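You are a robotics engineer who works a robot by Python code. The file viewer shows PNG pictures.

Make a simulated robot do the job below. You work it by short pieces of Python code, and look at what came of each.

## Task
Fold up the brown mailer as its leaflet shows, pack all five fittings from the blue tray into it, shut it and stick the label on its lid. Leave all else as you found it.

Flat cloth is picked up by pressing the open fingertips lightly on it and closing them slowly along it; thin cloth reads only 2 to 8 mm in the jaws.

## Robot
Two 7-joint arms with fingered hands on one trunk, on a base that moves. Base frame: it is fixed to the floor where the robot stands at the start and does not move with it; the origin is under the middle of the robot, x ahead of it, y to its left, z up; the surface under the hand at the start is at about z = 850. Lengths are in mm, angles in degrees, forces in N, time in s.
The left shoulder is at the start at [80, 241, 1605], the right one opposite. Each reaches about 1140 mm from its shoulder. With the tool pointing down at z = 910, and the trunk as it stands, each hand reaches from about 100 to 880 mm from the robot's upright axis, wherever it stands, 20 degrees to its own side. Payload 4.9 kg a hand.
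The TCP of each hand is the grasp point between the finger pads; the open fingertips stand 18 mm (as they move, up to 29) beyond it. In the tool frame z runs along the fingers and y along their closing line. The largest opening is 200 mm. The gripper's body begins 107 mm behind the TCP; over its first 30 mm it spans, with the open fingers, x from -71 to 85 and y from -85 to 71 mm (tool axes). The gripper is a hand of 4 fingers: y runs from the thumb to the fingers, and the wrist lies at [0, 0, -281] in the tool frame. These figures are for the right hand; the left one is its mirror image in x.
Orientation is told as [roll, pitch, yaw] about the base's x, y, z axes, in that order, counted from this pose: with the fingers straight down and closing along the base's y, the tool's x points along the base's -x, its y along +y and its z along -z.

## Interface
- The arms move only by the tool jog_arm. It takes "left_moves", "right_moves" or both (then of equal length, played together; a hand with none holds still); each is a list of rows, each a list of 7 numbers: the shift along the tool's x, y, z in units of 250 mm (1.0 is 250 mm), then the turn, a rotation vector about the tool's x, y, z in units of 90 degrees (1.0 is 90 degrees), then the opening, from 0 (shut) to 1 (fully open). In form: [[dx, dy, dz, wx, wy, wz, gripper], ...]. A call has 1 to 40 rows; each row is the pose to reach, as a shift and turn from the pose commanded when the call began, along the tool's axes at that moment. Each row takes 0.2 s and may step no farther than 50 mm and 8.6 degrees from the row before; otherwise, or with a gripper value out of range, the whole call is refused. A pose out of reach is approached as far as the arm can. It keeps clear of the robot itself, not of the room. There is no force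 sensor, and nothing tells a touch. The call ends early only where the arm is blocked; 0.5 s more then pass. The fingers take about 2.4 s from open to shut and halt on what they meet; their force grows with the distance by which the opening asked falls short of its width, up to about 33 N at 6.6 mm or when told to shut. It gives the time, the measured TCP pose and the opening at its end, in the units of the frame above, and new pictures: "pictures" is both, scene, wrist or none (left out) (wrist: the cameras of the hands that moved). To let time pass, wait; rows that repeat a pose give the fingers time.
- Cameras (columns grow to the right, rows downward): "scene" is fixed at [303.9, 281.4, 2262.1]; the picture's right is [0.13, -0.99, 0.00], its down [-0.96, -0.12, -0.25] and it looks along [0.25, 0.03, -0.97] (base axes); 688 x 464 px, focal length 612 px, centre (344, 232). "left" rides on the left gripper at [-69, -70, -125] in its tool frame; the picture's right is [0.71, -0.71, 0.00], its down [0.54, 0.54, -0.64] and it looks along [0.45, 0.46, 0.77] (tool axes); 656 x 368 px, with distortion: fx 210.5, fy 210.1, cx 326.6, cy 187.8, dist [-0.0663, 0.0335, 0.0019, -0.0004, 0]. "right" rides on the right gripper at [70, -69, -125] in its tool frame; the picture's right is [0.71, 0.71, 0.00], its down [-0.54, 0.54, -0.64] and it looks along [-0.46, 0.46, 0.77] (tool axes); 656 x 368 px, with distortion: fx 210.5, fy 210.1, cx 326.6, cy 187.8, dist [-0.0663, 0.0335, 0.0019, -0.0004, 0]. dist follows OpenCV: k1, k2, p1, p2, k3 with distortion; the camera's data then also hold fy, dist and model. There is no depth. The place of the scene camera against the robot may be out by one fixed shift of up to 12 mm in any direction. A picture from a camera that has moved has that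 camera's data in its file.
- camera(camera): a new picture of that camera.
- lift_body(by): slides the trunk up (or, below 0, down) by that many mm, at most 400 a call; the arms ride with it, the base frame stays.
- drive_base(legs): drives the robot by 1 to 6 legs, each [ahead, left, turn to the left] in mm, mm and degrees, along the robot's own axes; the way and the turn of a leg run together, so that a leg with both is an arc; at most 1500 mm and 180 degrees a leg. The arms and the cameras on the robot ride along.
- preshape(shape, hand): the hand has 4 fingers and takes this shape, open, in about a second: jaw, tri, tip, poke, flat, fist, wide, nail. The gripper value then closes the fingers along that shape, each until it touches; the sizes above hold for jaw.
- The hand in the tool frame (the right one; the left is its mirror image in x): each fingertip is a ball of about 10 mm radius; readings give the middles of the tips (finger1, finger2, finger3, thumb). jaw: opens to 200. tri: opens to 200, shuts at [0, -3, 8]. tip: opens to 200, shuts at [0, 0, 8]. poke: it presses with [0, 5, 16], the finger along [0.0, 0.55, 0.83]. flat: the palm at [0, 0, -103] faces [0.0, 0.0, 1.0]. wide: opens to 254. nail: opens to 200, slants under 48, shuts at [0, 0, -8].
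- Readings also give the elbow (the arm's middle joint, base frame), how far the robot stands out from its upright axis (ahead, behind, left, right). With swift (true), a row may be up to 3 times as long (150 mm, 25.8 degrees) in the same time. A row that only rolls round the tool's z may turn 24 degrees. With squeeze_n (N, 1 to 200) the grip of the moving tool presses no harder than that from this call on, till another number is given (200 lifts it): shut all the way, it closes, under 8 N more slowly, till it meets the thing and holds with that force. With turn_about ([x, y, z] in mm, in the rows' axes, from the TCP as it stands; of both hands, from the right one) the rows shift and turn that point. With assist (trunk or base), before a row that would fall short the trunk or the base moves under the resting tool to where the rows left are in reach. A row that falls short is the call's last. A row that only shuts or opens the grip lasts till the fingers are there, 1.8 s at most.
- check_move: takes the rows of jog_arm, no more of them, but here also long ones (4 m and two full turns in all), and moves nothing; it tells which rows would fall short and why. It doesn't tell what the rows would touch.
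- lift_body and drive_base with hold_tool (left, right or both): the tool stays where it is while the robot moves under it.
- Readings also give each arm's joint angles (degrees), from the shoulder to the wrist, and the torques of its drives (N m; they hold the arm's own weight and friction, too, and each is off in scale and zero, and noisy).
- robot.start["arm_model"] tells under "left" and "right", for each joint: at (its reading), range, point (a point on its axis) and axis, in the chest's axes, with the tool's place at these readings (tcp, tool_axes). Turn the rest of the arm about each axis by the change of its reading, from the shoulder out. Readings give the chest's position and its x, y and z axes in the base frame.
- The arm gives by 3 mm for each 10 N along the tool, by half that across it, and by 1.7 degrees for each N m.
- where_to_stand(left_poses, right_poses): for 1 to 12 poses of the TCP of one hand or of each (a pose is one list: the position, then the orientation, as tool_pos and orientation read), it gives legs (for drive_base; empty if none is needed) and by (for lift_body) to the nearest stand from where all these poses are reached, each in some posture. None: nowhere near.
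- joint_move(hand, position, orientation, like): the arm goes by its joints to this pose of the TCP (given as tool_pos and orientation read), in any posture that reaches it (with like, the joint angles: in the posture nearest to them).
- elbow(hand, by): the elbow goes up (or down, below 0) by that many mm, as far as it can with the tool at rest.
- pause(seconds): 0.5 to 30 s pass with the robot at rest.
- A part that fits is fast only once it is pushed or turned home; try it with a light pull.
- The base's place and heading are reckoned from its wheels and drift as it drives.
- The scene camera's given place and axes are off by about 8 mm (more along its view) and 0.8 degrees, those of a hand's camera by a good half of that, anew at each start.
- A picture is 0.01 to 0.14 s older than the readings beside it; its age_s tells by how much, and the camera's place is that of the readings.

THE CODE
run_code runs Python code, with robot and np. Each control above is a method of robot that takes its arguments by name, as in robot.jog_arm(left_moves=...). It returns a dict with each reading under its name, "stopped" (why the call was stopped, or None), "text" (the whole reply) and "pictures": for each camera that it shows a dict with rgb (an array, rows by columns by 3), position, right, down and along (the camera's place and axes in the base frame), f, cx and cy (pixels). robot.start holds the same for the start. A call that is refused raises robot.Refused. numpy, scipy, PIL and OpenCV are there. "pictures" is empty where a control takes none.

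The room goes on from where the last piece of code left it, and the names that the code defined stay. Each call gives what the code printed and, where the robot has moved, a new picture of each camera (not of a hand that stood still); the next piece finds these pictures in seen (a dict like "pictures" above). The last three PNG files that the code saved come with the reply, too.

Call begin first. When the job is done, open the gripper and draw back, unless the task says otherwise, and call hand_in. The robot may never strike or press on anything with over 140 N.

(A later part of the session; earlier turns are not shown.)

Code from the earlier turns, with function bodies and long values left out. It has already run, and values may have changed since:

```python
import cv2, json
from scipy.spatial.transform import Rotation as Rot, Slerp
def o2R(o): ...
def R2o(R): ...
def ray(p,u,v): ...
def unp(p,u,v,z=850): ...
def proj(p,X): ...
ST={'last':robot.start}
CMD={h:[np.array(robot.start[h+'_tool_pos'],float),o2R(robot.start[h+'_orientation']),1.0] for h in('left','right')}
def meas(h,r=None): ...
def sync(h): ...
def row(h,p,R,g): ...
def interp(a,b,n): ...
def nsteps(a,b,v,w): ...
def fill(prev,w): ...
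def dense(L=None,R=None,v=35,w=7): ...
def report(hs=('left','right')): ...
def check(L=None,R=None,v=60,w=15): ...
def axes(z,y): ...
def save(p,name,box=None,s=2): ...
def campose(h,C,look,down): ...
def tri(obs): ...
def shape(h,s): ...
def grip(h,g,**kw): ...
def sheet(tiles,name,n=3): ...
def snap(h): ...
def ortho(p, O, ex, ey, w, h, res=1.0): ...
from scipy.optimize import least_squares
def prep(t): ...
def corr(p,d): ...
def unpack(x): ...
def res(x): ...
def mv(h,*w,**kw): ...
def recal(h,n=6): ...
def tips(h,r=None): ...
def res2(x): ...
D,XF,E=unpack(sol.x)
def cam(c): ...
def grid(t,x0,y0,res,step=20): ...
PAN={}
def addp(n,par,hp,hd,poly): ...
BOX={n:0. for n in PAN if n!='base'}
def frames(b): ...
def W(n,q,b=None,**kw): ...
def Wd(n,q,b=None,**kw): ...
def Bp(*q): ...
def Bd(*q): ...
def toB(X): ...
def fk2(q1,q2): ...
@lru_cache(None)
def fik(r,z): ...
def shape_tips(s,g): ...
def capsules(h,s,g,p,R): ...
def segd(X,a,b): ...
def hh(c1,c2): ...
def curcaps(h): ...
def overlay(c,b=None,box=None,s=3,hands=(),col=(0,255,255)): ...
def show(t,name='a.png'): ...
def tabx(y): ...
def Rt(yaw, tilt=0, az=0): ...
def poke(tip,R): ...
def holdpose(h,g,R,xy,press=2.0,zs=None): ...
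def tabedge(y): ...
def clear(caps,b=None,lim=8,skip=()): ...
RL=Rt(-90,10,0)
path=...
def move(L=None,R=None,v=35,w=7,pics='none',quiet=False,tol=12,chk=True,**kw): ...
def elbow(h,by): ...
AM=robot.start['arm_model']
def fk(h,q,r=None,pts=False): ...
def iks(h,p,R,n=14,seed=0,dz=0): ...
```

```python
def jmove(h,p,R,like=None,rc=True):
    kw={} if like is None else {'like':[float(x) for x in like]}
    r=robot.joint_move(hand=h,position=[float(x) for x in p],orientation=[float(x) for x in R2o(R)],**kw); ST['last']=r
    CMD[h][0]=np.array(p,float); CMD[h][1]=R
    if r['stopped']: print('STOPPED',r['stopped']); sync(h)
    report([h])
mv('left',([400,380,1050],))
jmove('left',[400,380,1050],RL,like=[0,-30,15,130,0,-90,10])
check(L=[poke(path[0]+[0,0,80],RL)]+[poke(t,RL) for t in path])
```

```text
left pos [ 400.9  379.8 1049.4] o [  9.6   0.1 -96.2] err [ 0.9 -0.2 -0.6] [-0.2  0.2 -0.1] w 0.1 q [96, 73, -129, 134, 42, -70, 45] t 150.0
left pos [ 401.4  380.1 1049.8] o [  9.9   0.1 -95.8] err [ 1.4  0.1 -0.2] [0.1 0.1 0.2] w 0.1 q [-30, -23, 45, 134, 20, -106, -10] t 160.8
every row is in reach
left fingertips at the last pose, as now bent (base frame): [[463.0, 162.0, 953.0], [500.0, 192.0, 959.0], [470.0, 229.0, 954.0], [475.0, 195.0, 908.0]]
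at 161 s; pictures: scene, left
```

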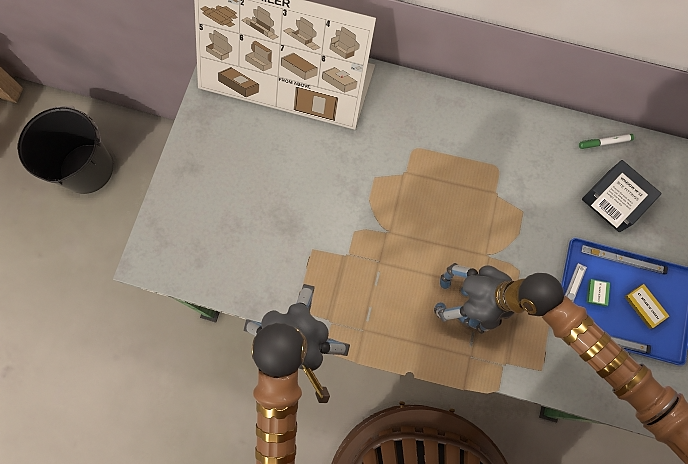

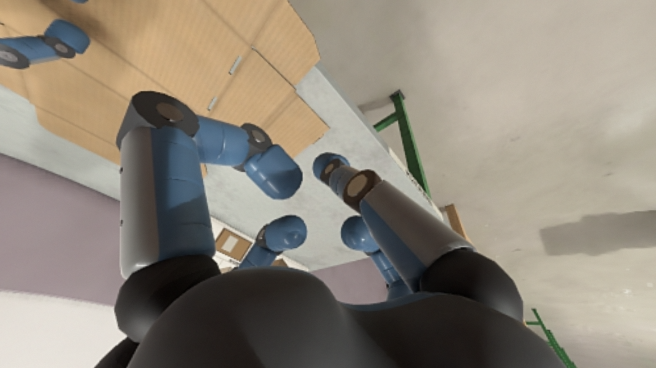

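```python
mv('left',poke(path[0]+[0,0,80],RL),poke(path[0],RL))
mv('left',poke(path[1],RL),poke(path[2],RL),v=10)
mv('left',*[poke(t,RL) for t in path[3:8]],v=8)
c=cam('scene'); show(overlay(c,{**BOX,'F':60},box=(260,130,580,430),s=4))
```

```text
left pos [338.4 209.1 879. ] o [  9.9  -0.3 -96. ] err [-0.2  0.2 -0.9] [-0.3  0.1 -0. ] w 0.1 q [-32, -33, 12, 121, 4, -79, 16] t 163.1
left pos [371.1 204.  840.1] o [  9.9  -0.3 -96. ] err [-1.4 -1.4  0.2] [-0.3  0.1 -0. ] w 0.1 q [-32, -28, 14, 113, 4, -76, 14] t 165.2
left pos [400.1 204.1 906.5] o [  9.9  -0.3 -96. ] err [-0.3  1.6 -1.9] [-0.3  0.1 -0. ] w 0.1 q [-33, -26, 16, 120, 5, -86, 12] t 168.3
at 168 s; pictures: scene, left, a.png
```

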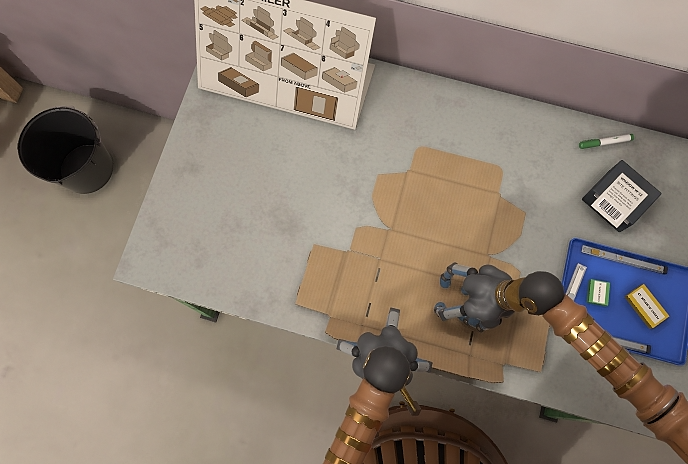

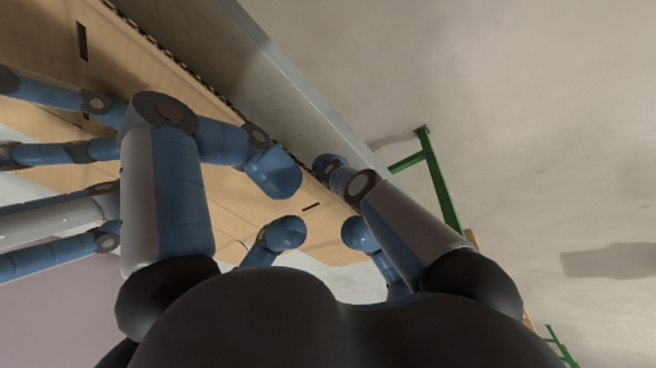

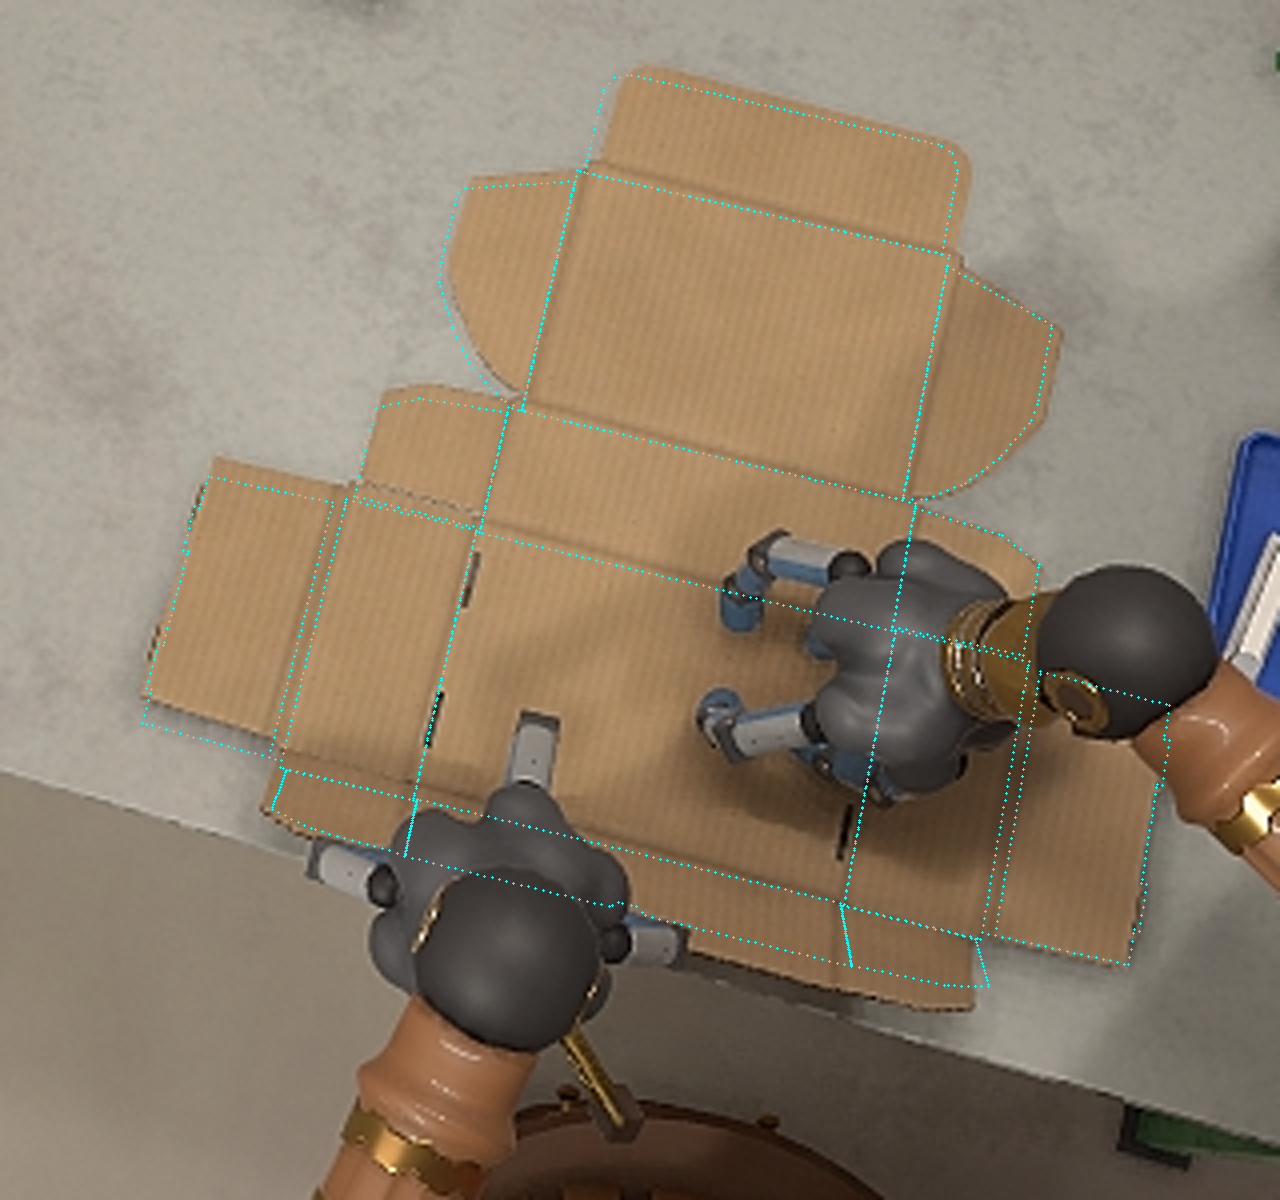

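```python
def px(u,v,box,s): return (box[0]+(u+.5)/s-.5, box[1]+(v+.5)/s-.5)
def fit(names,obs,b=None,pri=None,apply=False):
    b=dict(b or BOX); x0=np.array([b[n] for n in names],float); sg=np.array([(pri or {}).get(n,100) for n in names])
    def f(x,full=True):
        bb={**b,**dict(zip(names,x))}; T=frames(bb); out=[]
        for cc,n,q,uv in obs:
            R,t=T[n]
            if len(q)==2 and np.ndim(q)==1:
                out+=list(proj(cc,R@np.r_[q,0]+t)[0]-uv)
            else:
                U=proj(cc,np.c_[np.linspace(q[0],q[1],12),np.zeros(12)]@R.T+t); k=min(np.argmin(np.linalg.norm((U[1:]+U[:-1])/2-uv,axis=1)),10); d=U[k+1]-U[k]; d/=np.linalg.norm(d); e=np.array(uv)-U[k]; out+=[d[0]*e[1]-d[1]*e[0]]
        return np.r_[out,(x-x0)/sg*0.5] if full else np.array(out)
    s=least_squares(f,x0); bb={**b,**dict(zip(names,map(float,s.x)))}
    print({n:round(bb[n],1) for n in names},'res',f(s.x,False).round(1))
    if apply: BOX.update(bb)
    return bb
bxs=(260,130,580,430); P_=lambda u,v:px(u,v,bxs,4)
obs=[(c,'base',(81,126.5),P_(481,515)),(c,'base',(-81,-126.5),P_(843,910)),(c,'base',(-81,126.5),P_(414,782)),(c,'IL',(78,290),P_(215,457)),(c,'IL',(-76,290),P_(142,695)),(c,'IR',(-76,-290),P_(1128,965)),(c,'LID',(318,116.5),P_(593,160)),(c,'LID',(318,-116.5),P_(963,255)),(c,'eFL',(-141,202),P_(262,806)),(c,'eFR',(-141,-202),P_(974,1006))]
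bb=fit(['x','y','z','yaw','rx','ry','F','SL','SR','B'],obs,{**BOX,'F':45})
cr=cam('right'); show(overlay(cr,bb,s=2.5),'a.png'); show(overlay(c,bb,box=bxs,s=4),'b.png')
print(ST['last']['text'])
```

```text
{'x': 520.9, 'y': 120.8, 'z': 857.5, 'yaw': -7.7, 'rx': 0.7, 'ry': 2.8, 'F': 44.7, 'SL': -2.5, 'SR': 4.0, 'B': 3.5} res [-0.   0.8 -0.8 -2.3 -0.8 -0.3  0.2 -0.7 -0.1  1.   0.4  1.   0.2 -0.2
  0.1  0.4  0.5  0.2  0.4  0.1]
clock: 168.3
left_tool_pos: [400.1, 204.1, 906.5]
left_orientation: [9.9, -0.3, -96.0]
left_gripper_width: 0.1
left_shape: poke
left_fingertips: [[-34.8, 0.5, -38.1], [0.6, 34.0, -37.7], [34.4, -0.2, -38.9], [0.1, 1.0, 8.0]]
left_joint angles: [-32.7, -25.5, 16.4, 120.4, 5.0, -86.0, 12.5]
left_joint torques: [1.89, 4.13, 0.66, 16.9, 0.44, 1.68, 0.27]
left_elbow: [-44.2, 335.3, 1184.8]
right_tool_pos: [544.3, 53.2, 885.5]
right_orientation: [18.0, -17.5, 36.8]
right_gripper_width: 56.5
right_shape: jaw
right_fingertips: [[35.1, 1.2, 7.3], [0.4, 38.4, 8.1], [-38.0, 0.4, 7.6], [0.4, -38.1, 7.3]]
right_joint angles: [46.8, 28.4, -97.9, 89.3, 43.3, -65.2, -83.6]
right_joint torques: [2.29, 9.25, 2.77, 4.18, -0.34, -0.82, 0.13]
right_elbow: [254.0, -362.4, 1208.4]
left joints allow a turn about the tool's z of: [240.0, -170.0]
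trunk travel left (down, up): [-623.0, 217.0]
robot x, y, heading: [1.1, 1.6, 0.1]
stands out: [618.0, 300.0, 409.0, 453.0]
chest position: [2.3, 1.2, 1604.0]
chest axes: [[1.0, 0.0, -0.0015], [0.0, 1.0, -0.0007], [0.0015, 0.0007, 1.0]]
at 168 s; pictures: a.png, b.png
```

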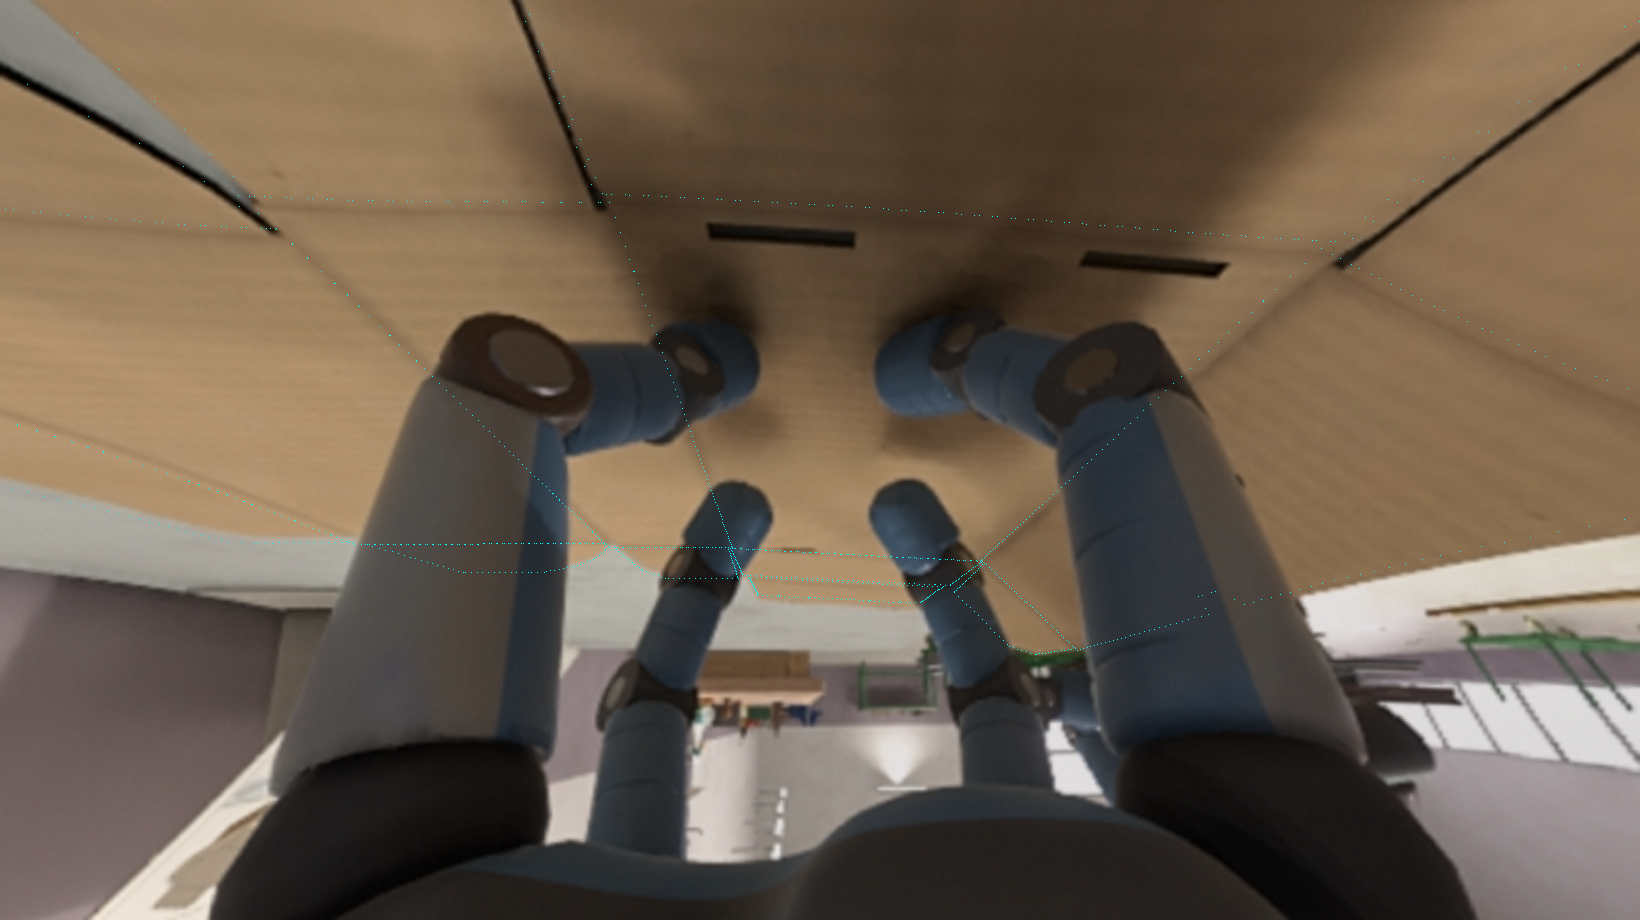

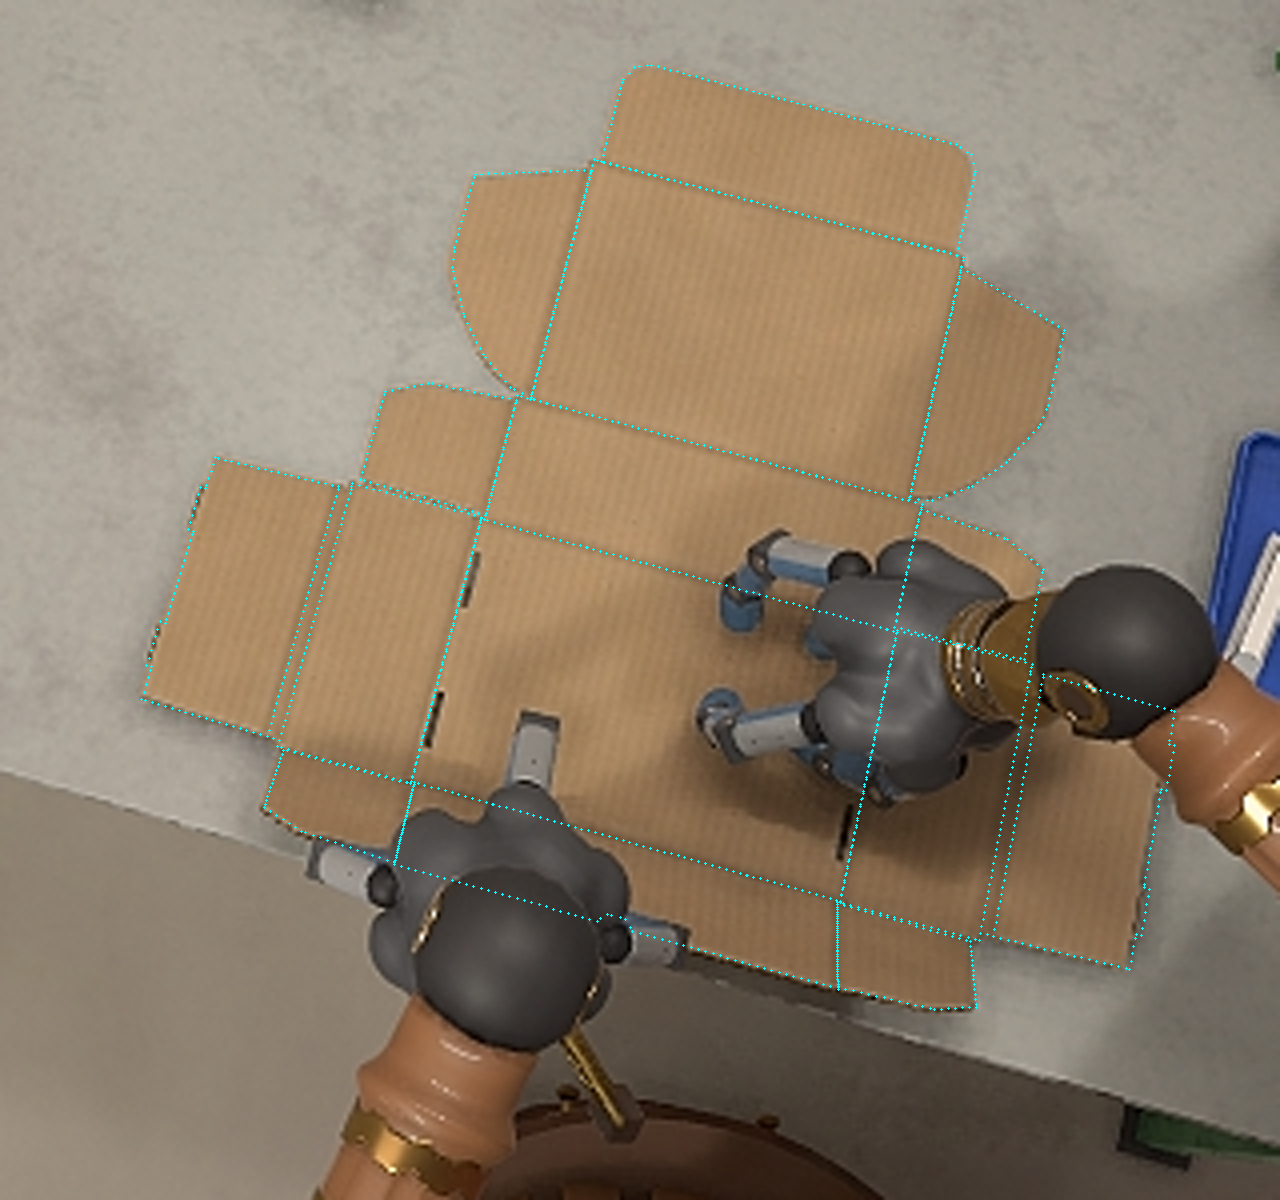

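```python
t=CMD['left'][0]
mv('left',(t+Bd(-25,0,-15),),(t+Bd(-60,0,-10),),v=8)
print(ST['last']['left_joint torques'])
mv('left',(t+Bd(-70,0,80),))
c=cam('scene'); cr=cam('right'); bb.update(z=851.8,rx=0,ry=0,SL=0,SR=0,B=0,F=25)
show(overlay(cr,bb,s=2.5),'a.png'); show(overlay(c,bb,box=bxs,s=4),'b.png')
```

```text
left pos [340.2 207.2 899.8] o [ 10.   -0.2 -96. ] err [-0.5 -1.5  1.4] [-0.2  0.  -0. ] w 0.1 q [-31, -33, 12, 124, 4, -81, 15] t 170.6
[2.86, -6.76, 1.54, 14.42, 0.12, 0.56, 0.23]
left pos [330.8 208.1 989.9] o [ 10.   -0.3 -96. ] err [ 0.  -1.6  1.5] [-0.3  0.  -0. ] w 0.1 q [-31, -35, 13, 137, 5, -93, 16] t 171.8
at 172 s; pictures: scene, right, left, a.png, b.png
```

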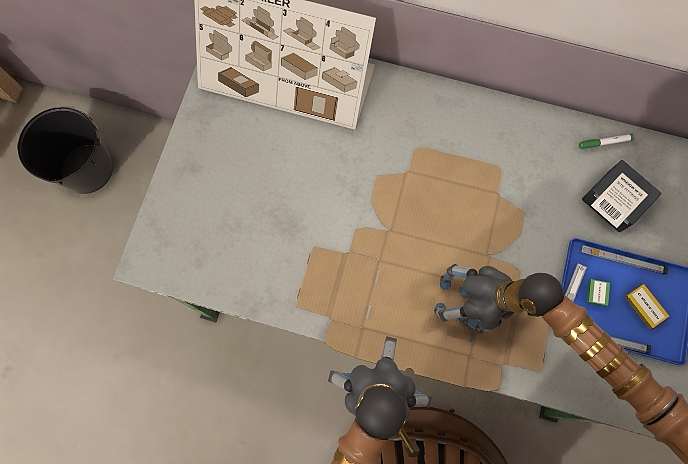

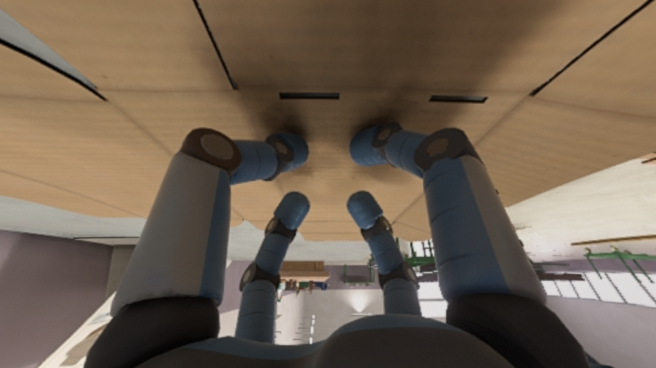

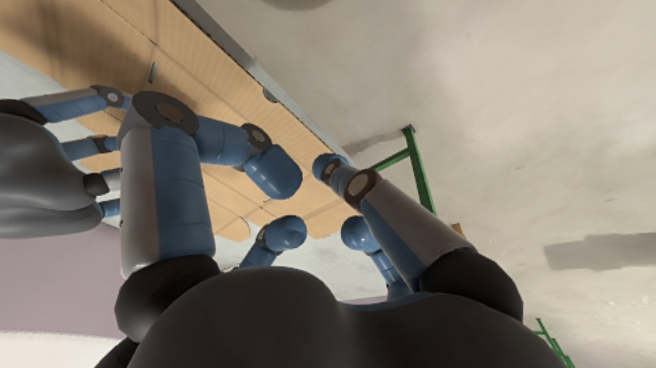

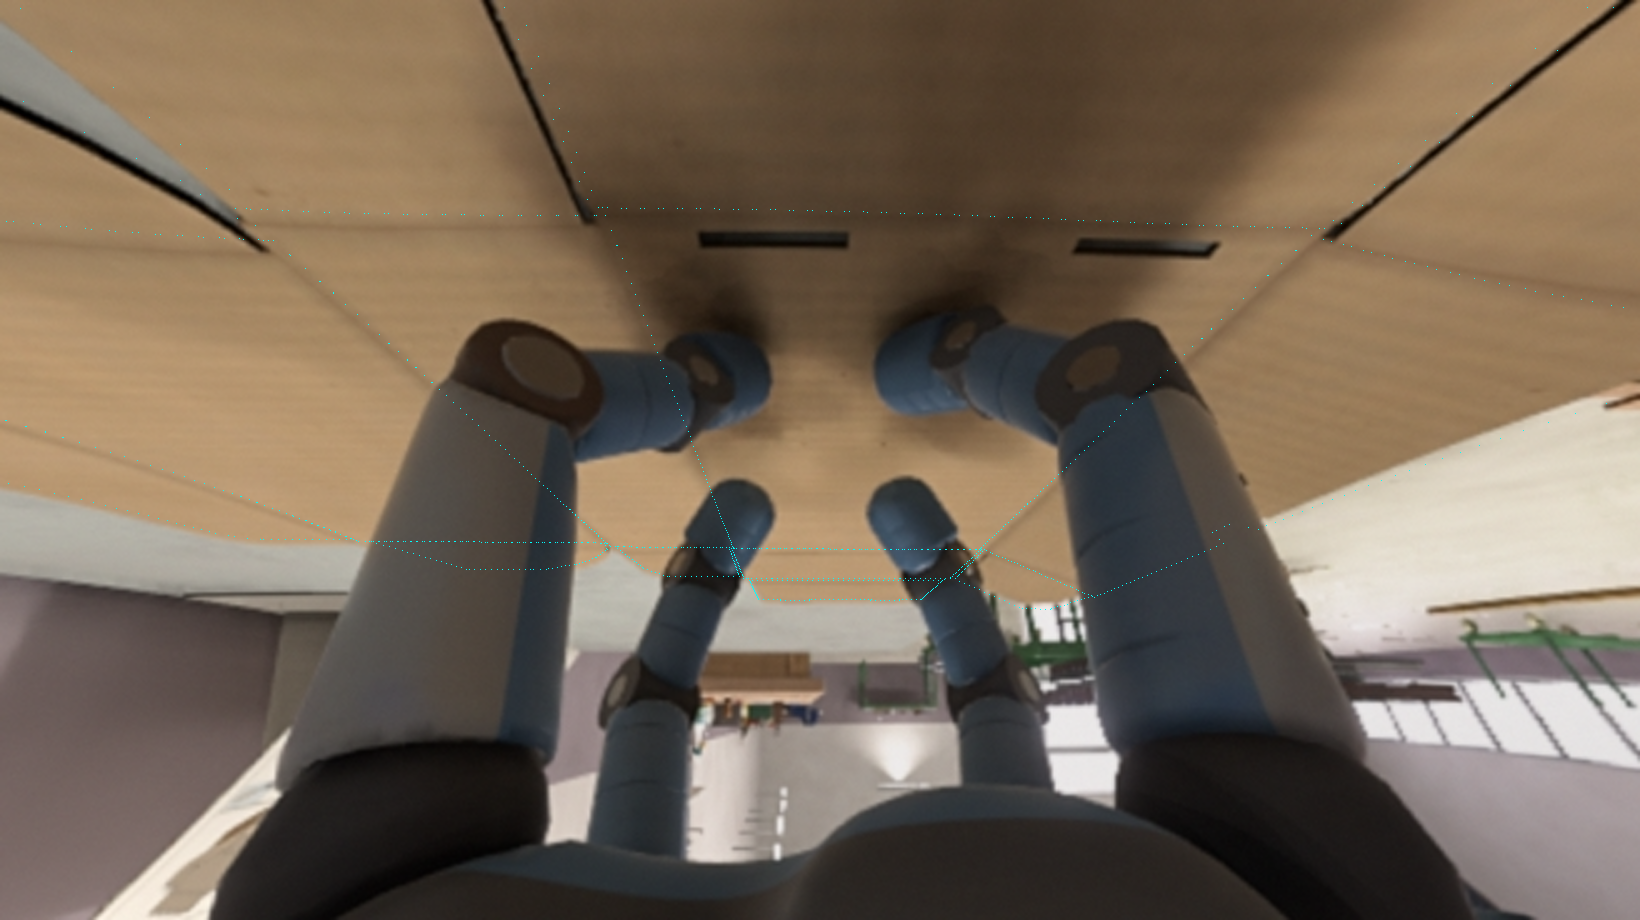

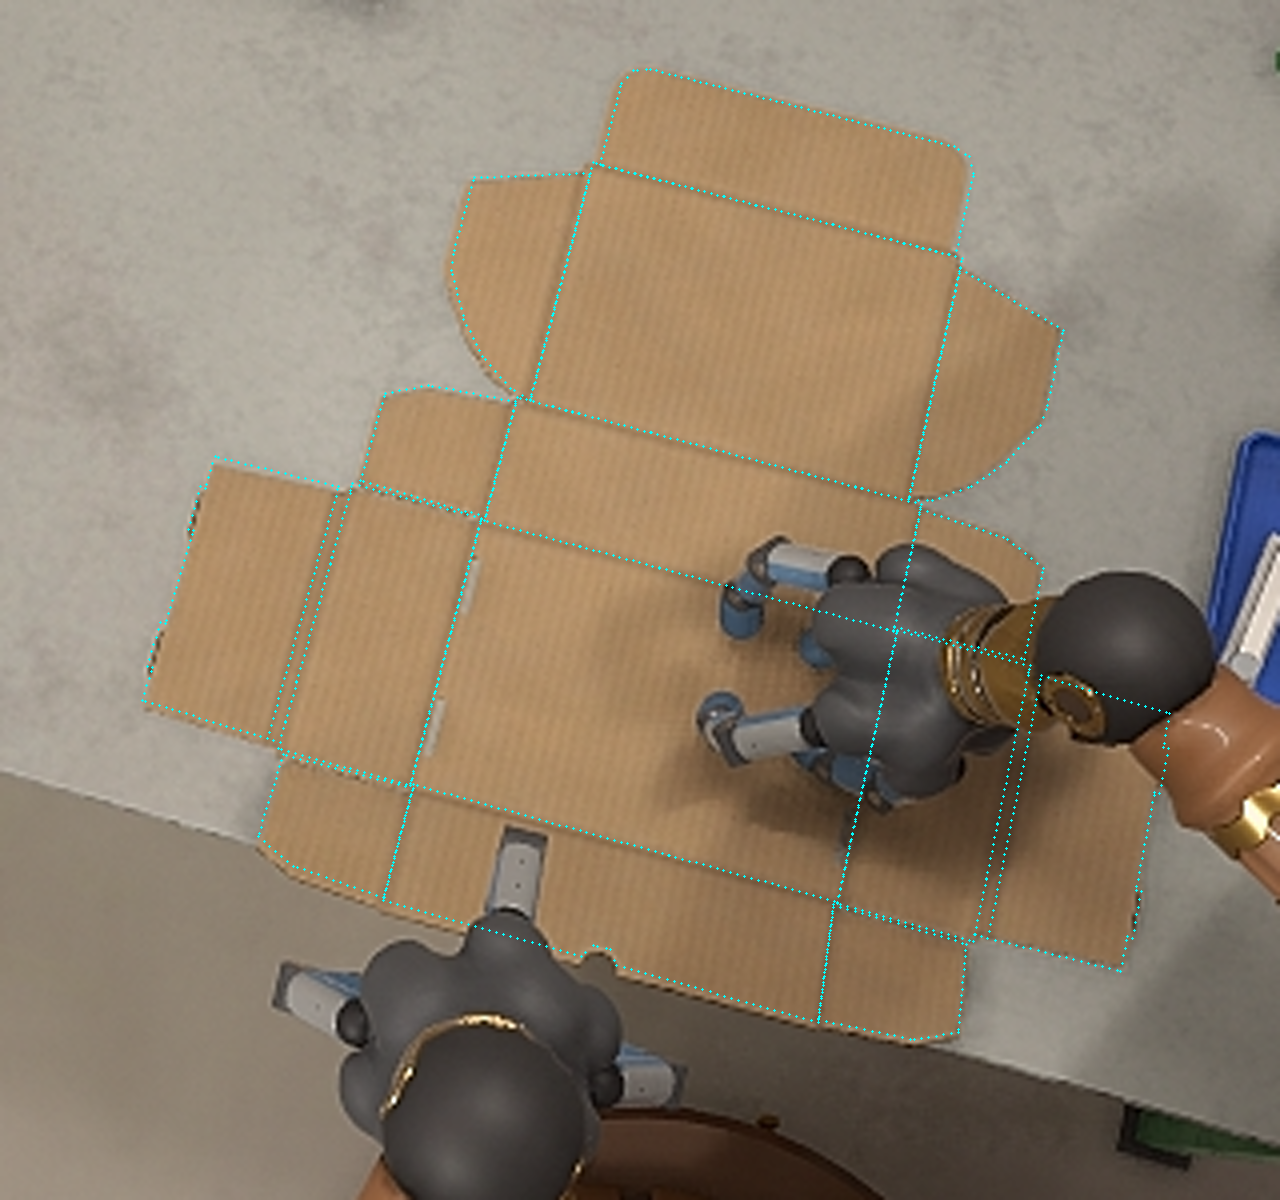

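```python
def armcaps(h,r=None):
    r=r or ST['last']; P=fk(h,r[h+'_joint angles'],r,pts=True)[2]
    return [('ua',P[1],P[3],68),('fa',P[3],P[5],52)]
def robotcaps():
    out=[]
    for h in('left','right'):
        p,R=meas(h); s=ST['last'][h+'_shape']; g=ST['last'][h+'_gripper_width']/200
        out+=[(n,a,b,r+3) for n,a,b,r in capsules(h,s if s in('jaw','tri','poke','tip','nail') else 'jaw',g,p,R)]+armcaps(h)
    return out
def segseg(P0,P1,a,b):
    # min distance between segments P0-P1[i] and a-b
    S=np.linspace(a,b,8); d=P1-P0; t=np.clip(((S[:,None,:]-P0)*d[None]).sum(2)/(d*d).sum(1),0,1)
    return np.linalg.norm(P0+t[...,None]*d[None]-S[:,None,:],axis=2).min(0)
def edgepts(b):
    out=[]
    for n,P in PAN.items():
        po=P['poly']
        for a,e in zip(po,np.roll(po,-1,0)):
            L=np.linalg.norm(e-a)
            if L<9: continue
            mid=np.r_[(a+e)/2,0]
            if P['par'] and abs((np.r_[a,0]-P['hp'])@P['out'])<.6 and abs((np.r_[e,0]-P['hp'])@P['out'])<.6: continue
            ch=[k for k,Q in PAN.items() if Q['par']==n and abs((np.r_[a,0]-Q['hp'])@Q['out'])<.6 and abs((np.r_[e,0]-Q['hp'])@Q['out'])<.6]
            if ch and abs(b[ch[0]])<30: continue
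            for t in np.arange(4,L-3,6): out.append((n,np.r_[a+(e-a)*t/L,0],np.r_[(e-a)/L,0]))
    return out
def visible(c,X,names,T,caps):
    C=c['position']; ok=((X-C)@c['along'])>0.5*np.linalg.norm(X-C,axis=1)
    for n,P in PAN.items():
        R,t=T[n]; c0=(C-t)@R; x=(X-t)@R; s=c0[2]/(c0[2]-x[:,2]+1e-9); H=c0+(x-c0)*s[:,None]
        dist=(1-s)*np.linalg.norm(X-C,axis=1); po=P['poly'].astype(np.float32)
        for i in np.where(ok&(s>0)&(dist>6)&(names!=n))[0]:
            if cv2.pointPolygonTest(po,(float(H[i,0]),float(H[i,1])),True)>-2: ok[i]=False
    for n,a,e,r in caps:
        if n=='cam' and np.linalg.norm(a-C)<30: continue
        ok&=segseg(C,X,a,e)>r
    return ok
def autofit(cams,names,b=None,pri=None,rng=(7,5,3,2),apply=True,caps=None):
    b=dict(b or BOX); b0=dict(b); sg=np.array([(pri or {}).get(n,15) for n in names])
    cams=[(c,caps or c.get('caps') or robotcaps()) for c in cams]
    for rg in rng:
        EP=edgepts(b); nm=np.array([e[0] for e in EP]); Q=np.array([e[1] for e in EP]); Dq=np.array([e[2] for e in EP])
        def world(bb,Q=Q):
            T=frames(bb); X=np.zeros_like(Q)
            for n in PAN: m=nm==n; X[m]=Q[m]@T[n][0].T+T[n][1]
            return X
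        X=world(b); X2=world(b,Q+Dq); M=[]
        for c,cp in cams:
            U=proj(c,X); t=proj(c,X2)-U; t/=np.linalg.norm(t,axis=1)[:,None]+1e-9; N=np.c_[-t[:,1],t[:,0]]
            H,Wd_=c['rgb'].shape[:2]; ok=visible(c,X,nm,frames(b),cp)&(U[:,0]>8)&(U[:,0]<Wd_-8)&(U[:,1]>8)&(U[:,1]<H-8)
            if not ok.any(): continue
            r_=rg*(1.5 if 'dist' in c else 1); ss=np.arange(-r_-1,r_+1.01,.25); im=np.log(c['rgb'].astype(np.float32)+15)
            G=0
            for k in(-1.5,0,1.5):
                S=(U[ok,None]+ss[None,:,None]*N[ok,None]+k*t[ok,None]).astype(np.float32); G=G+cv2.remap(im,S[...,0],S[...,1],cv2.INTER_LINEAR)/3
            g=G[:,8:]-G[:,:-8]; g=np.abs(g.mean(2))+2*np.abs(g[...,0]-g[...,2]); s2=ss[4:-4]; k=(g*np.exp(-.5*(s2/(r_*1.2))**2)).argmax(1); gm=g[np.arange(len(k)),k]
            good=(gm>0.10)&(k>0)&(k<len(s2)-1); idx=np.where(ok)[0][good]
            sc=np.linalg.norm(X[idx]-c['position'],axis=1)/c['f']
            M.append((c,idx,N[idx],U[idx]+N[idx]*s2[k[good]][:,None],1/np.hypot(0.5,1.2/sc)))
        def f(x):
            Y=world({**b,**dict(zip(names,x))})
            return np.concatenate([((proj(c,Y[i])-Tg)*N).sum(1)*w for c,i,N,Tg,w in M if len(i)]+[(x-[b0[n] for n in names])/sg*2])
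        s=least_squares(f,[b[n] for n in names],loss='cauchy'); b.update(zip(names,map(float,s.x)))
    sd=np.sqrt(np.diag(np.linalg.pinv(s.jac.T@s.jac)))*2
    print({n:f'{b[n]:.1f}±{e:.1f}' for n,e in zip(names,sd)},'n',[len(m[1]) for m in M],'med',np.median(abs(s.fun)).round(2))
    if apply: BOX.update(b)
    return b
def cam(c):
    q=corr(robot.camera(camera=c)['pictures'][c],D[c]); q['caps']=robotcaps(); return q
def overlay(c,b=None,box=None,s=3,col=(0,255,255)):
    box=box or (0,0,c['rgb'].shape[1],c['rgb'].shape[0])
    t=cv2.resize(np.ascontiguousarray(c['rgb'][box[1]:box[3],box[0]:box[2]]),None,fx=s,fy=s,interpolation=cv2.INTER_CUBIC)
    if b is not False:
        b=b or BOX; T=frames(b); X=np.vstack([P['edge'][::3]@T[n][0].T+T[n][1] for n,P in PAN.items()]); nm=np.concatenate([[n]*len(P['edge'][::3]) for n,P in PAN.items()])
        X=X[visible(c,X,nm,T,c.get('caps',[]))]
        if len(X):
            for u,v in (proj(c,X)-box[:2]+.5)*s-.5: cv2.circle(t,(int(round(u)),int(round(v))),1,col,-1)
    return t
BOX.update(bb); BOX['z']=851.5
autofit([c],['x','y','yaw','F'])
cl=cam('left'); autofit([c,cr,cl],['x','y','yaw','F'])
show(overlay(cr,s=2.5),'a.png'); show(overlay(c,box=bxs,s=4),'b.png'); show(overlay(cl,s=2.5),'c.png')
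```

```text
{'x': '520.9±0.4', 'y': '120.4±0.5', 'yaw': '-7.0±0.1', 'F': '9.0±2.8'} n [366] med 0.4
{'x': '521.2±0.3', 'y': '120.5±0.4', 'yaw': '-6.9±0.1', 'F': '17.7±0.5'} n [368, 99, 122] med 0.69
at 172 s; pictures: a.png, b.png, c.png
```

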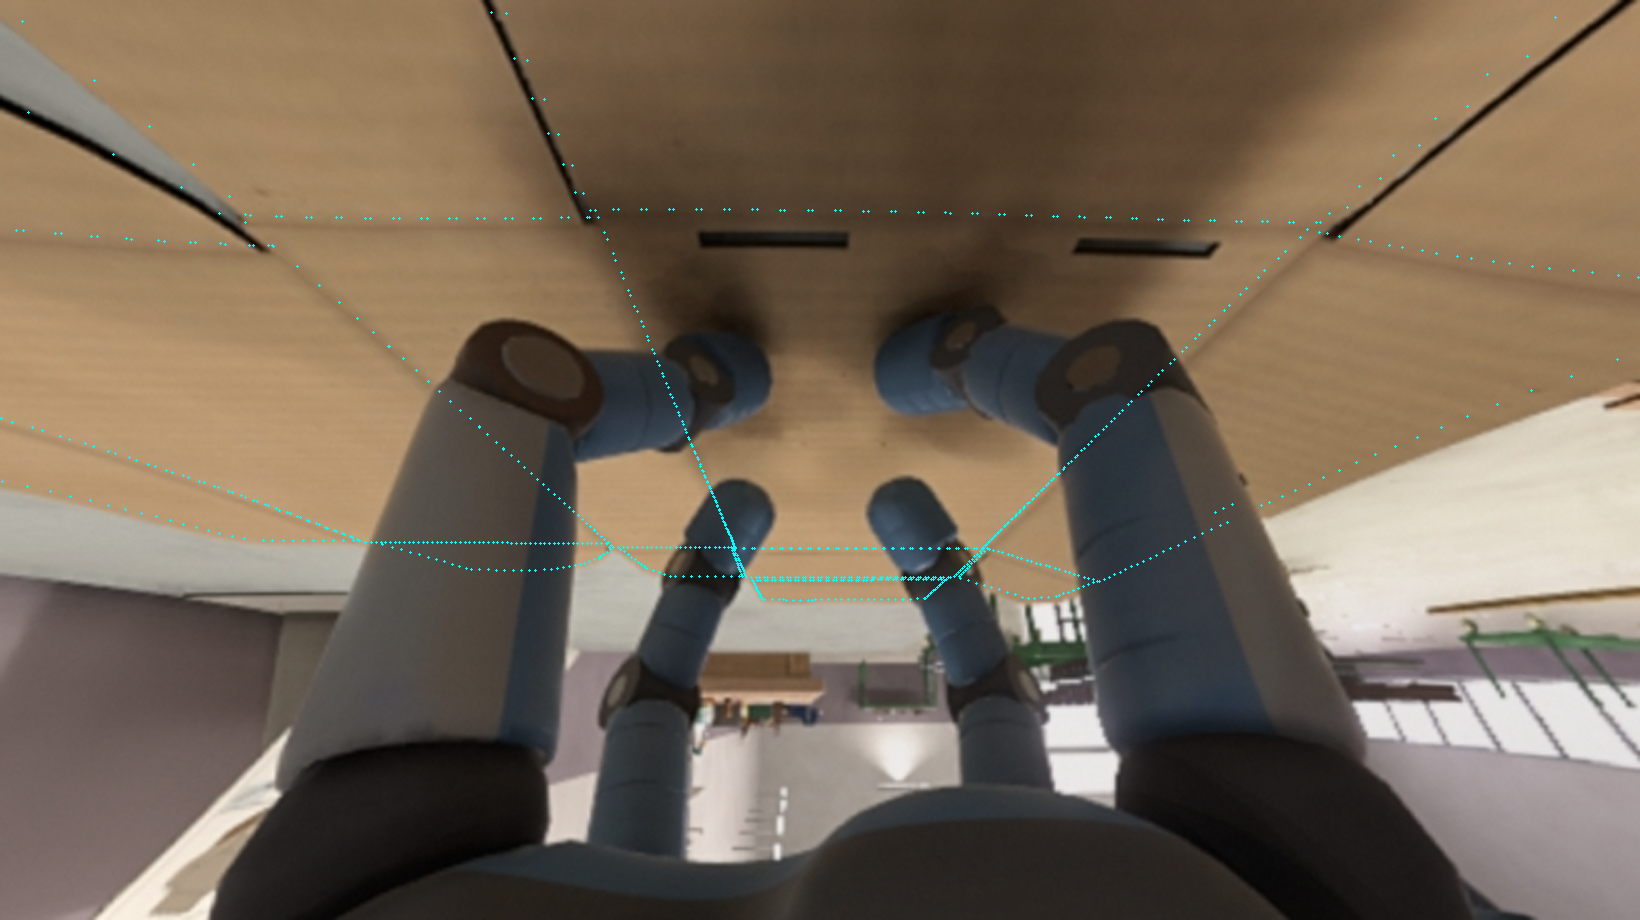

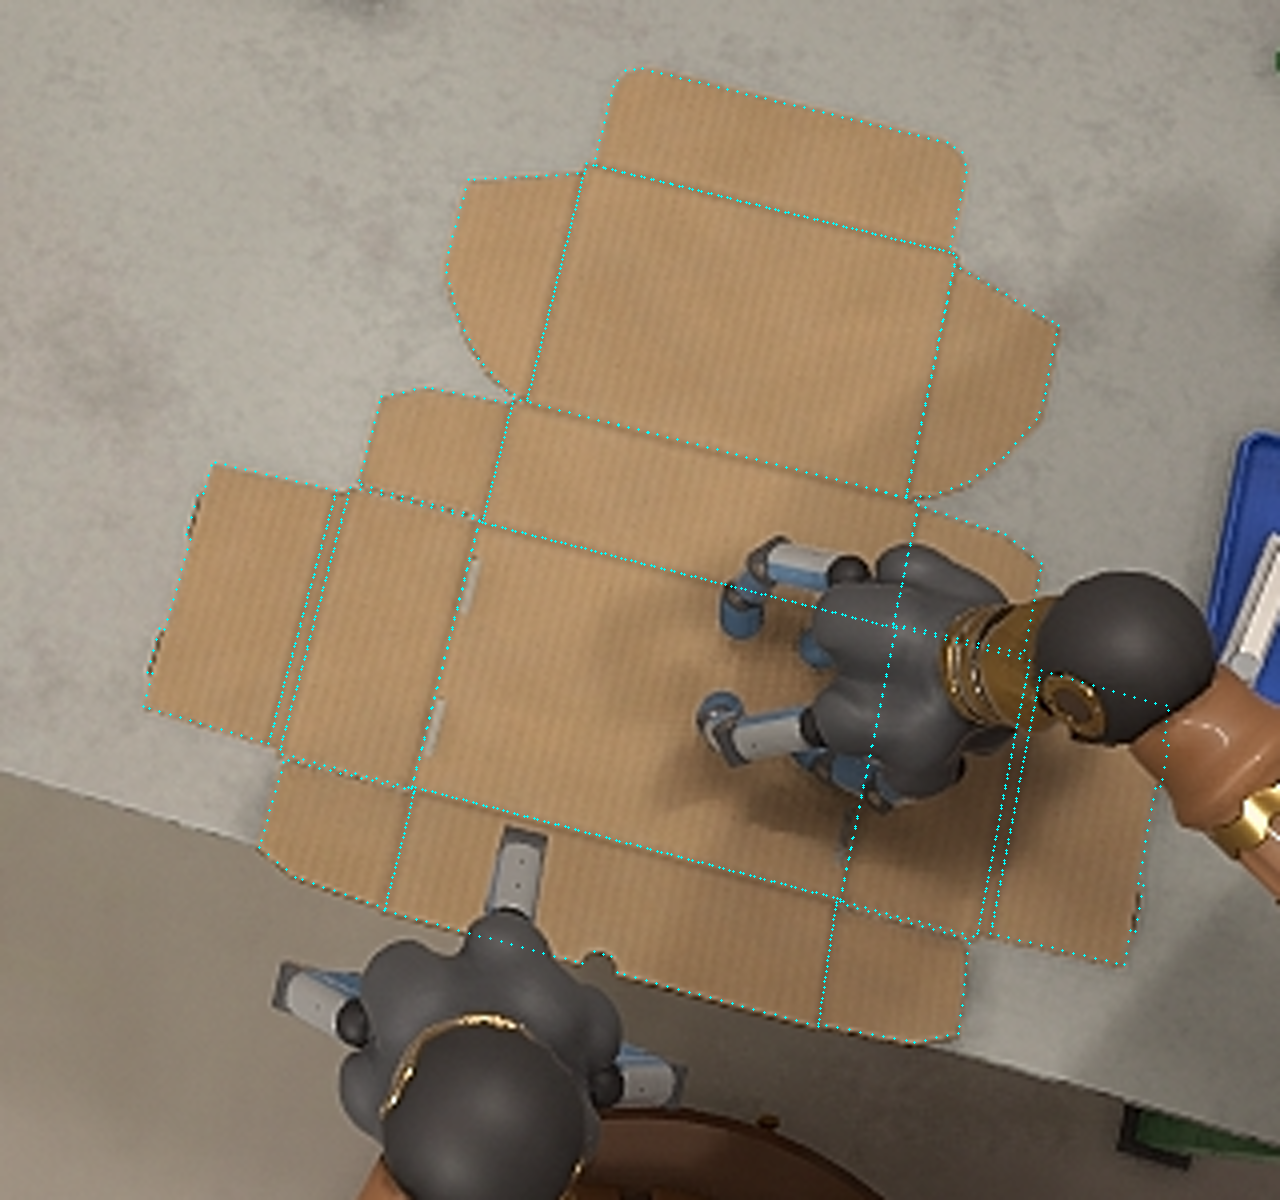

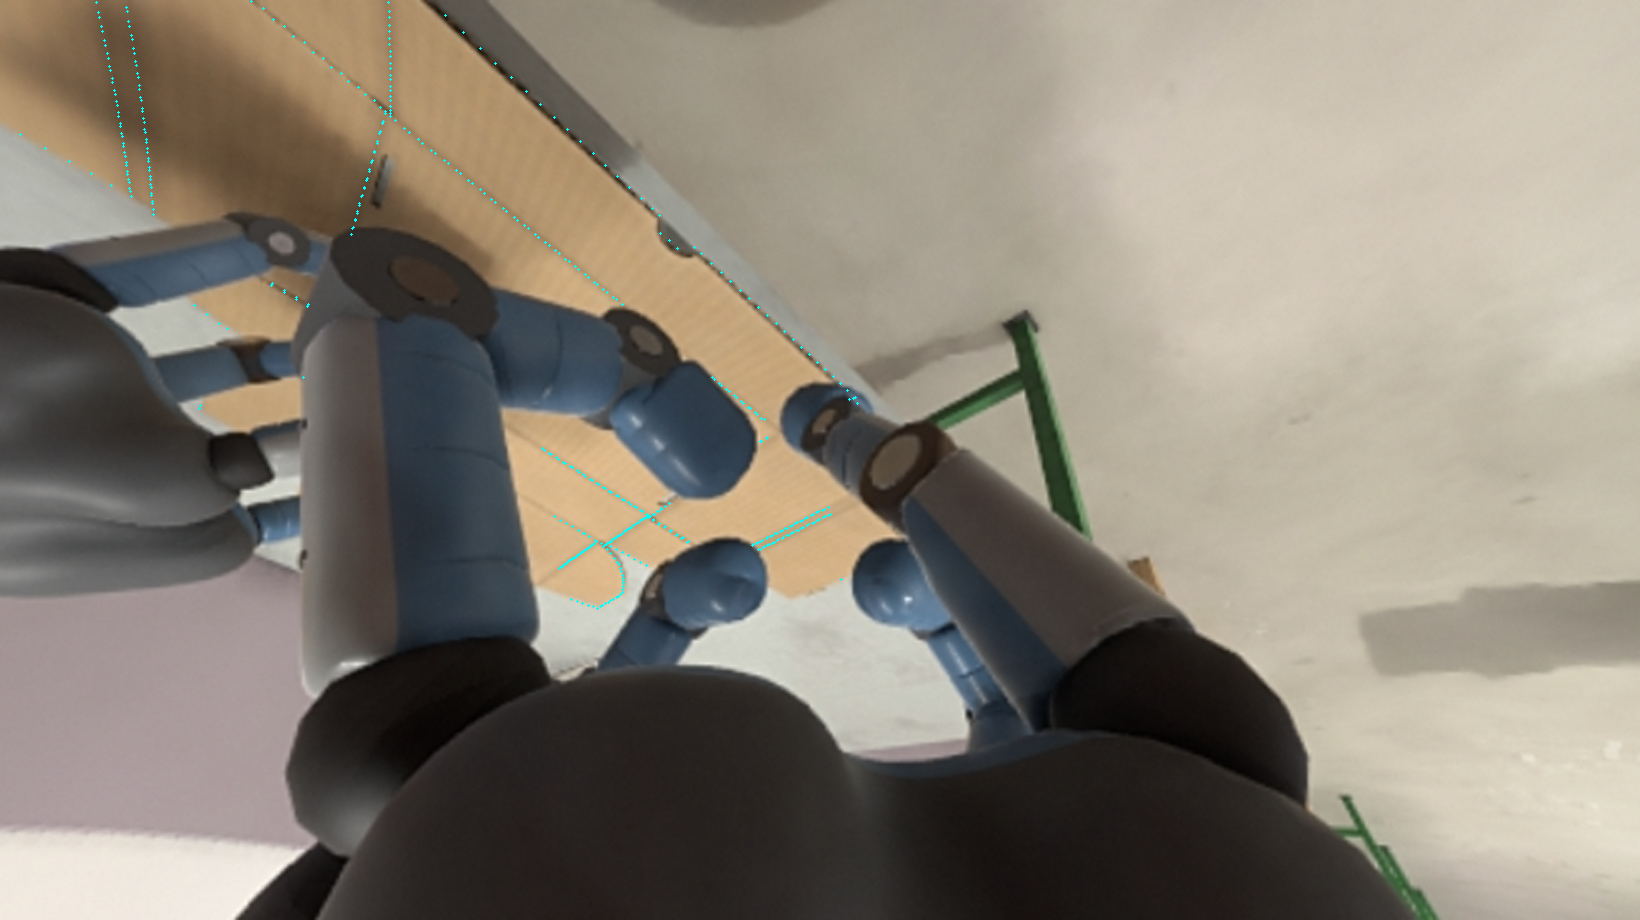

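```python
BOX['F']=21
def fingerpath(h,plan,other=None,lim=3,skip=(),sh='poke',g=1,every=1):
    # plan: list of (tip,R,angles)
    for t,R,ang in plan[::every]:
        b={**BOX,**ang}; cp=capsules(h,sh,g,*poke(t,R)); print({k:round(v) for k,v in ang.items()},toB(t).round(),clear(cp,b,lim,skip),hh(cp,other) if other else '',clear(other,b,lim,skip=('base','table')+tuple(skip)) if other else '')
RR=Rt(45); pR=holdpose('right',0.3,RR,(32,-25),press=3,zs=853.5); cR=capsules('right','jaw',0.3,pR,RR)
plan=[(Bp(-185,30,15),Rt(-90,10,0),{}),(Bp(-180,30,2),Rt(-90,10,0),{}),(Bp(-148,30,5),Rt(-90,10,0),{})]
for a in list(range(30,111,10))+[118]:
    plan.append((W('F',(-81-62,30,-12),F=a),Rt(-90,np.interp(a,[30,60,118],[10,15,45]),np.interp(a,[60,118],[0,-15])),{'F':a}))
fingerpath('left',plan,cR)
check(L=[poke(t,R) for t,R,_ in plan]);
```

```text
{} [-185.   30.   15.] {} (71.1, 'f2a', 'f2a') {}
{} [-180.   30.    2.] {} (63.7, 'f2a', 'f2a') {}
{} [-148.   30.    5.] {'f1b/F': 1.6, 'f1tip/F': 1.6, 'f3b/F': 1.6, 'f3tip/F': 1.6, 'thb/F': -1.3, 'thtip/F': -1.7} (32.9, 'f2a', 'f2a') {}
{'F': 30} [-141.   30.   21.] {'thb/F': -3.9, 'thtip/F': -6.1} (29.2, 'f2a', 'f2a') {}
{'F': 40} [-136.   30.   31.] {'thb/F': -0.2, 'thtip/F': -2.4} (29.7, 'f2a', 'f2a') {}
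{'F': 50} [-130.   30.   40.] {'thtip/F': 1.0} (25.9, 'f2a', 'palm') {}
{'F': 60} [-122.   30.   48.] {'thtip/F': 1.1} (19.0, 'f2a', 'palm') {}
{'F': 70} [-113.   30.   54.] {'thtip/F': 1.1} (18.4, 'f2a', 'palm') {}
{'F': 80} [-104.   30.   59.] {'thtip/F': 1.1} (19.8, 'f2a', 'palm') {}
{'F': 90} [-93.  30.  62.] {'thtip/F': 1.1} (21.8, 'f2a', 'palm') {}
{'F': 100} [-82.  30.  63.] {'thtip/F': 1.1} (21.6, 'f2b', 'palm') {}
{'F': 110} [-71.  30.  62.] {'thtip/F': 1.1} (19.7, 'f2b', 'palm') {}
{'F': 118} [-62.  30.  60.] {'thtip/F': 1.1} (18.1, 'f2b', 'palm') {}
every row is in reach
left fingertips at the last pose, as now bent (base frame): [[426.0, 137.0, 951.0], [457.0, 170.0, 968.0], [438.0, 203.0, 939.0], [463.0, 158.0, 912.0]]
at 172 s; pictures: scene
```

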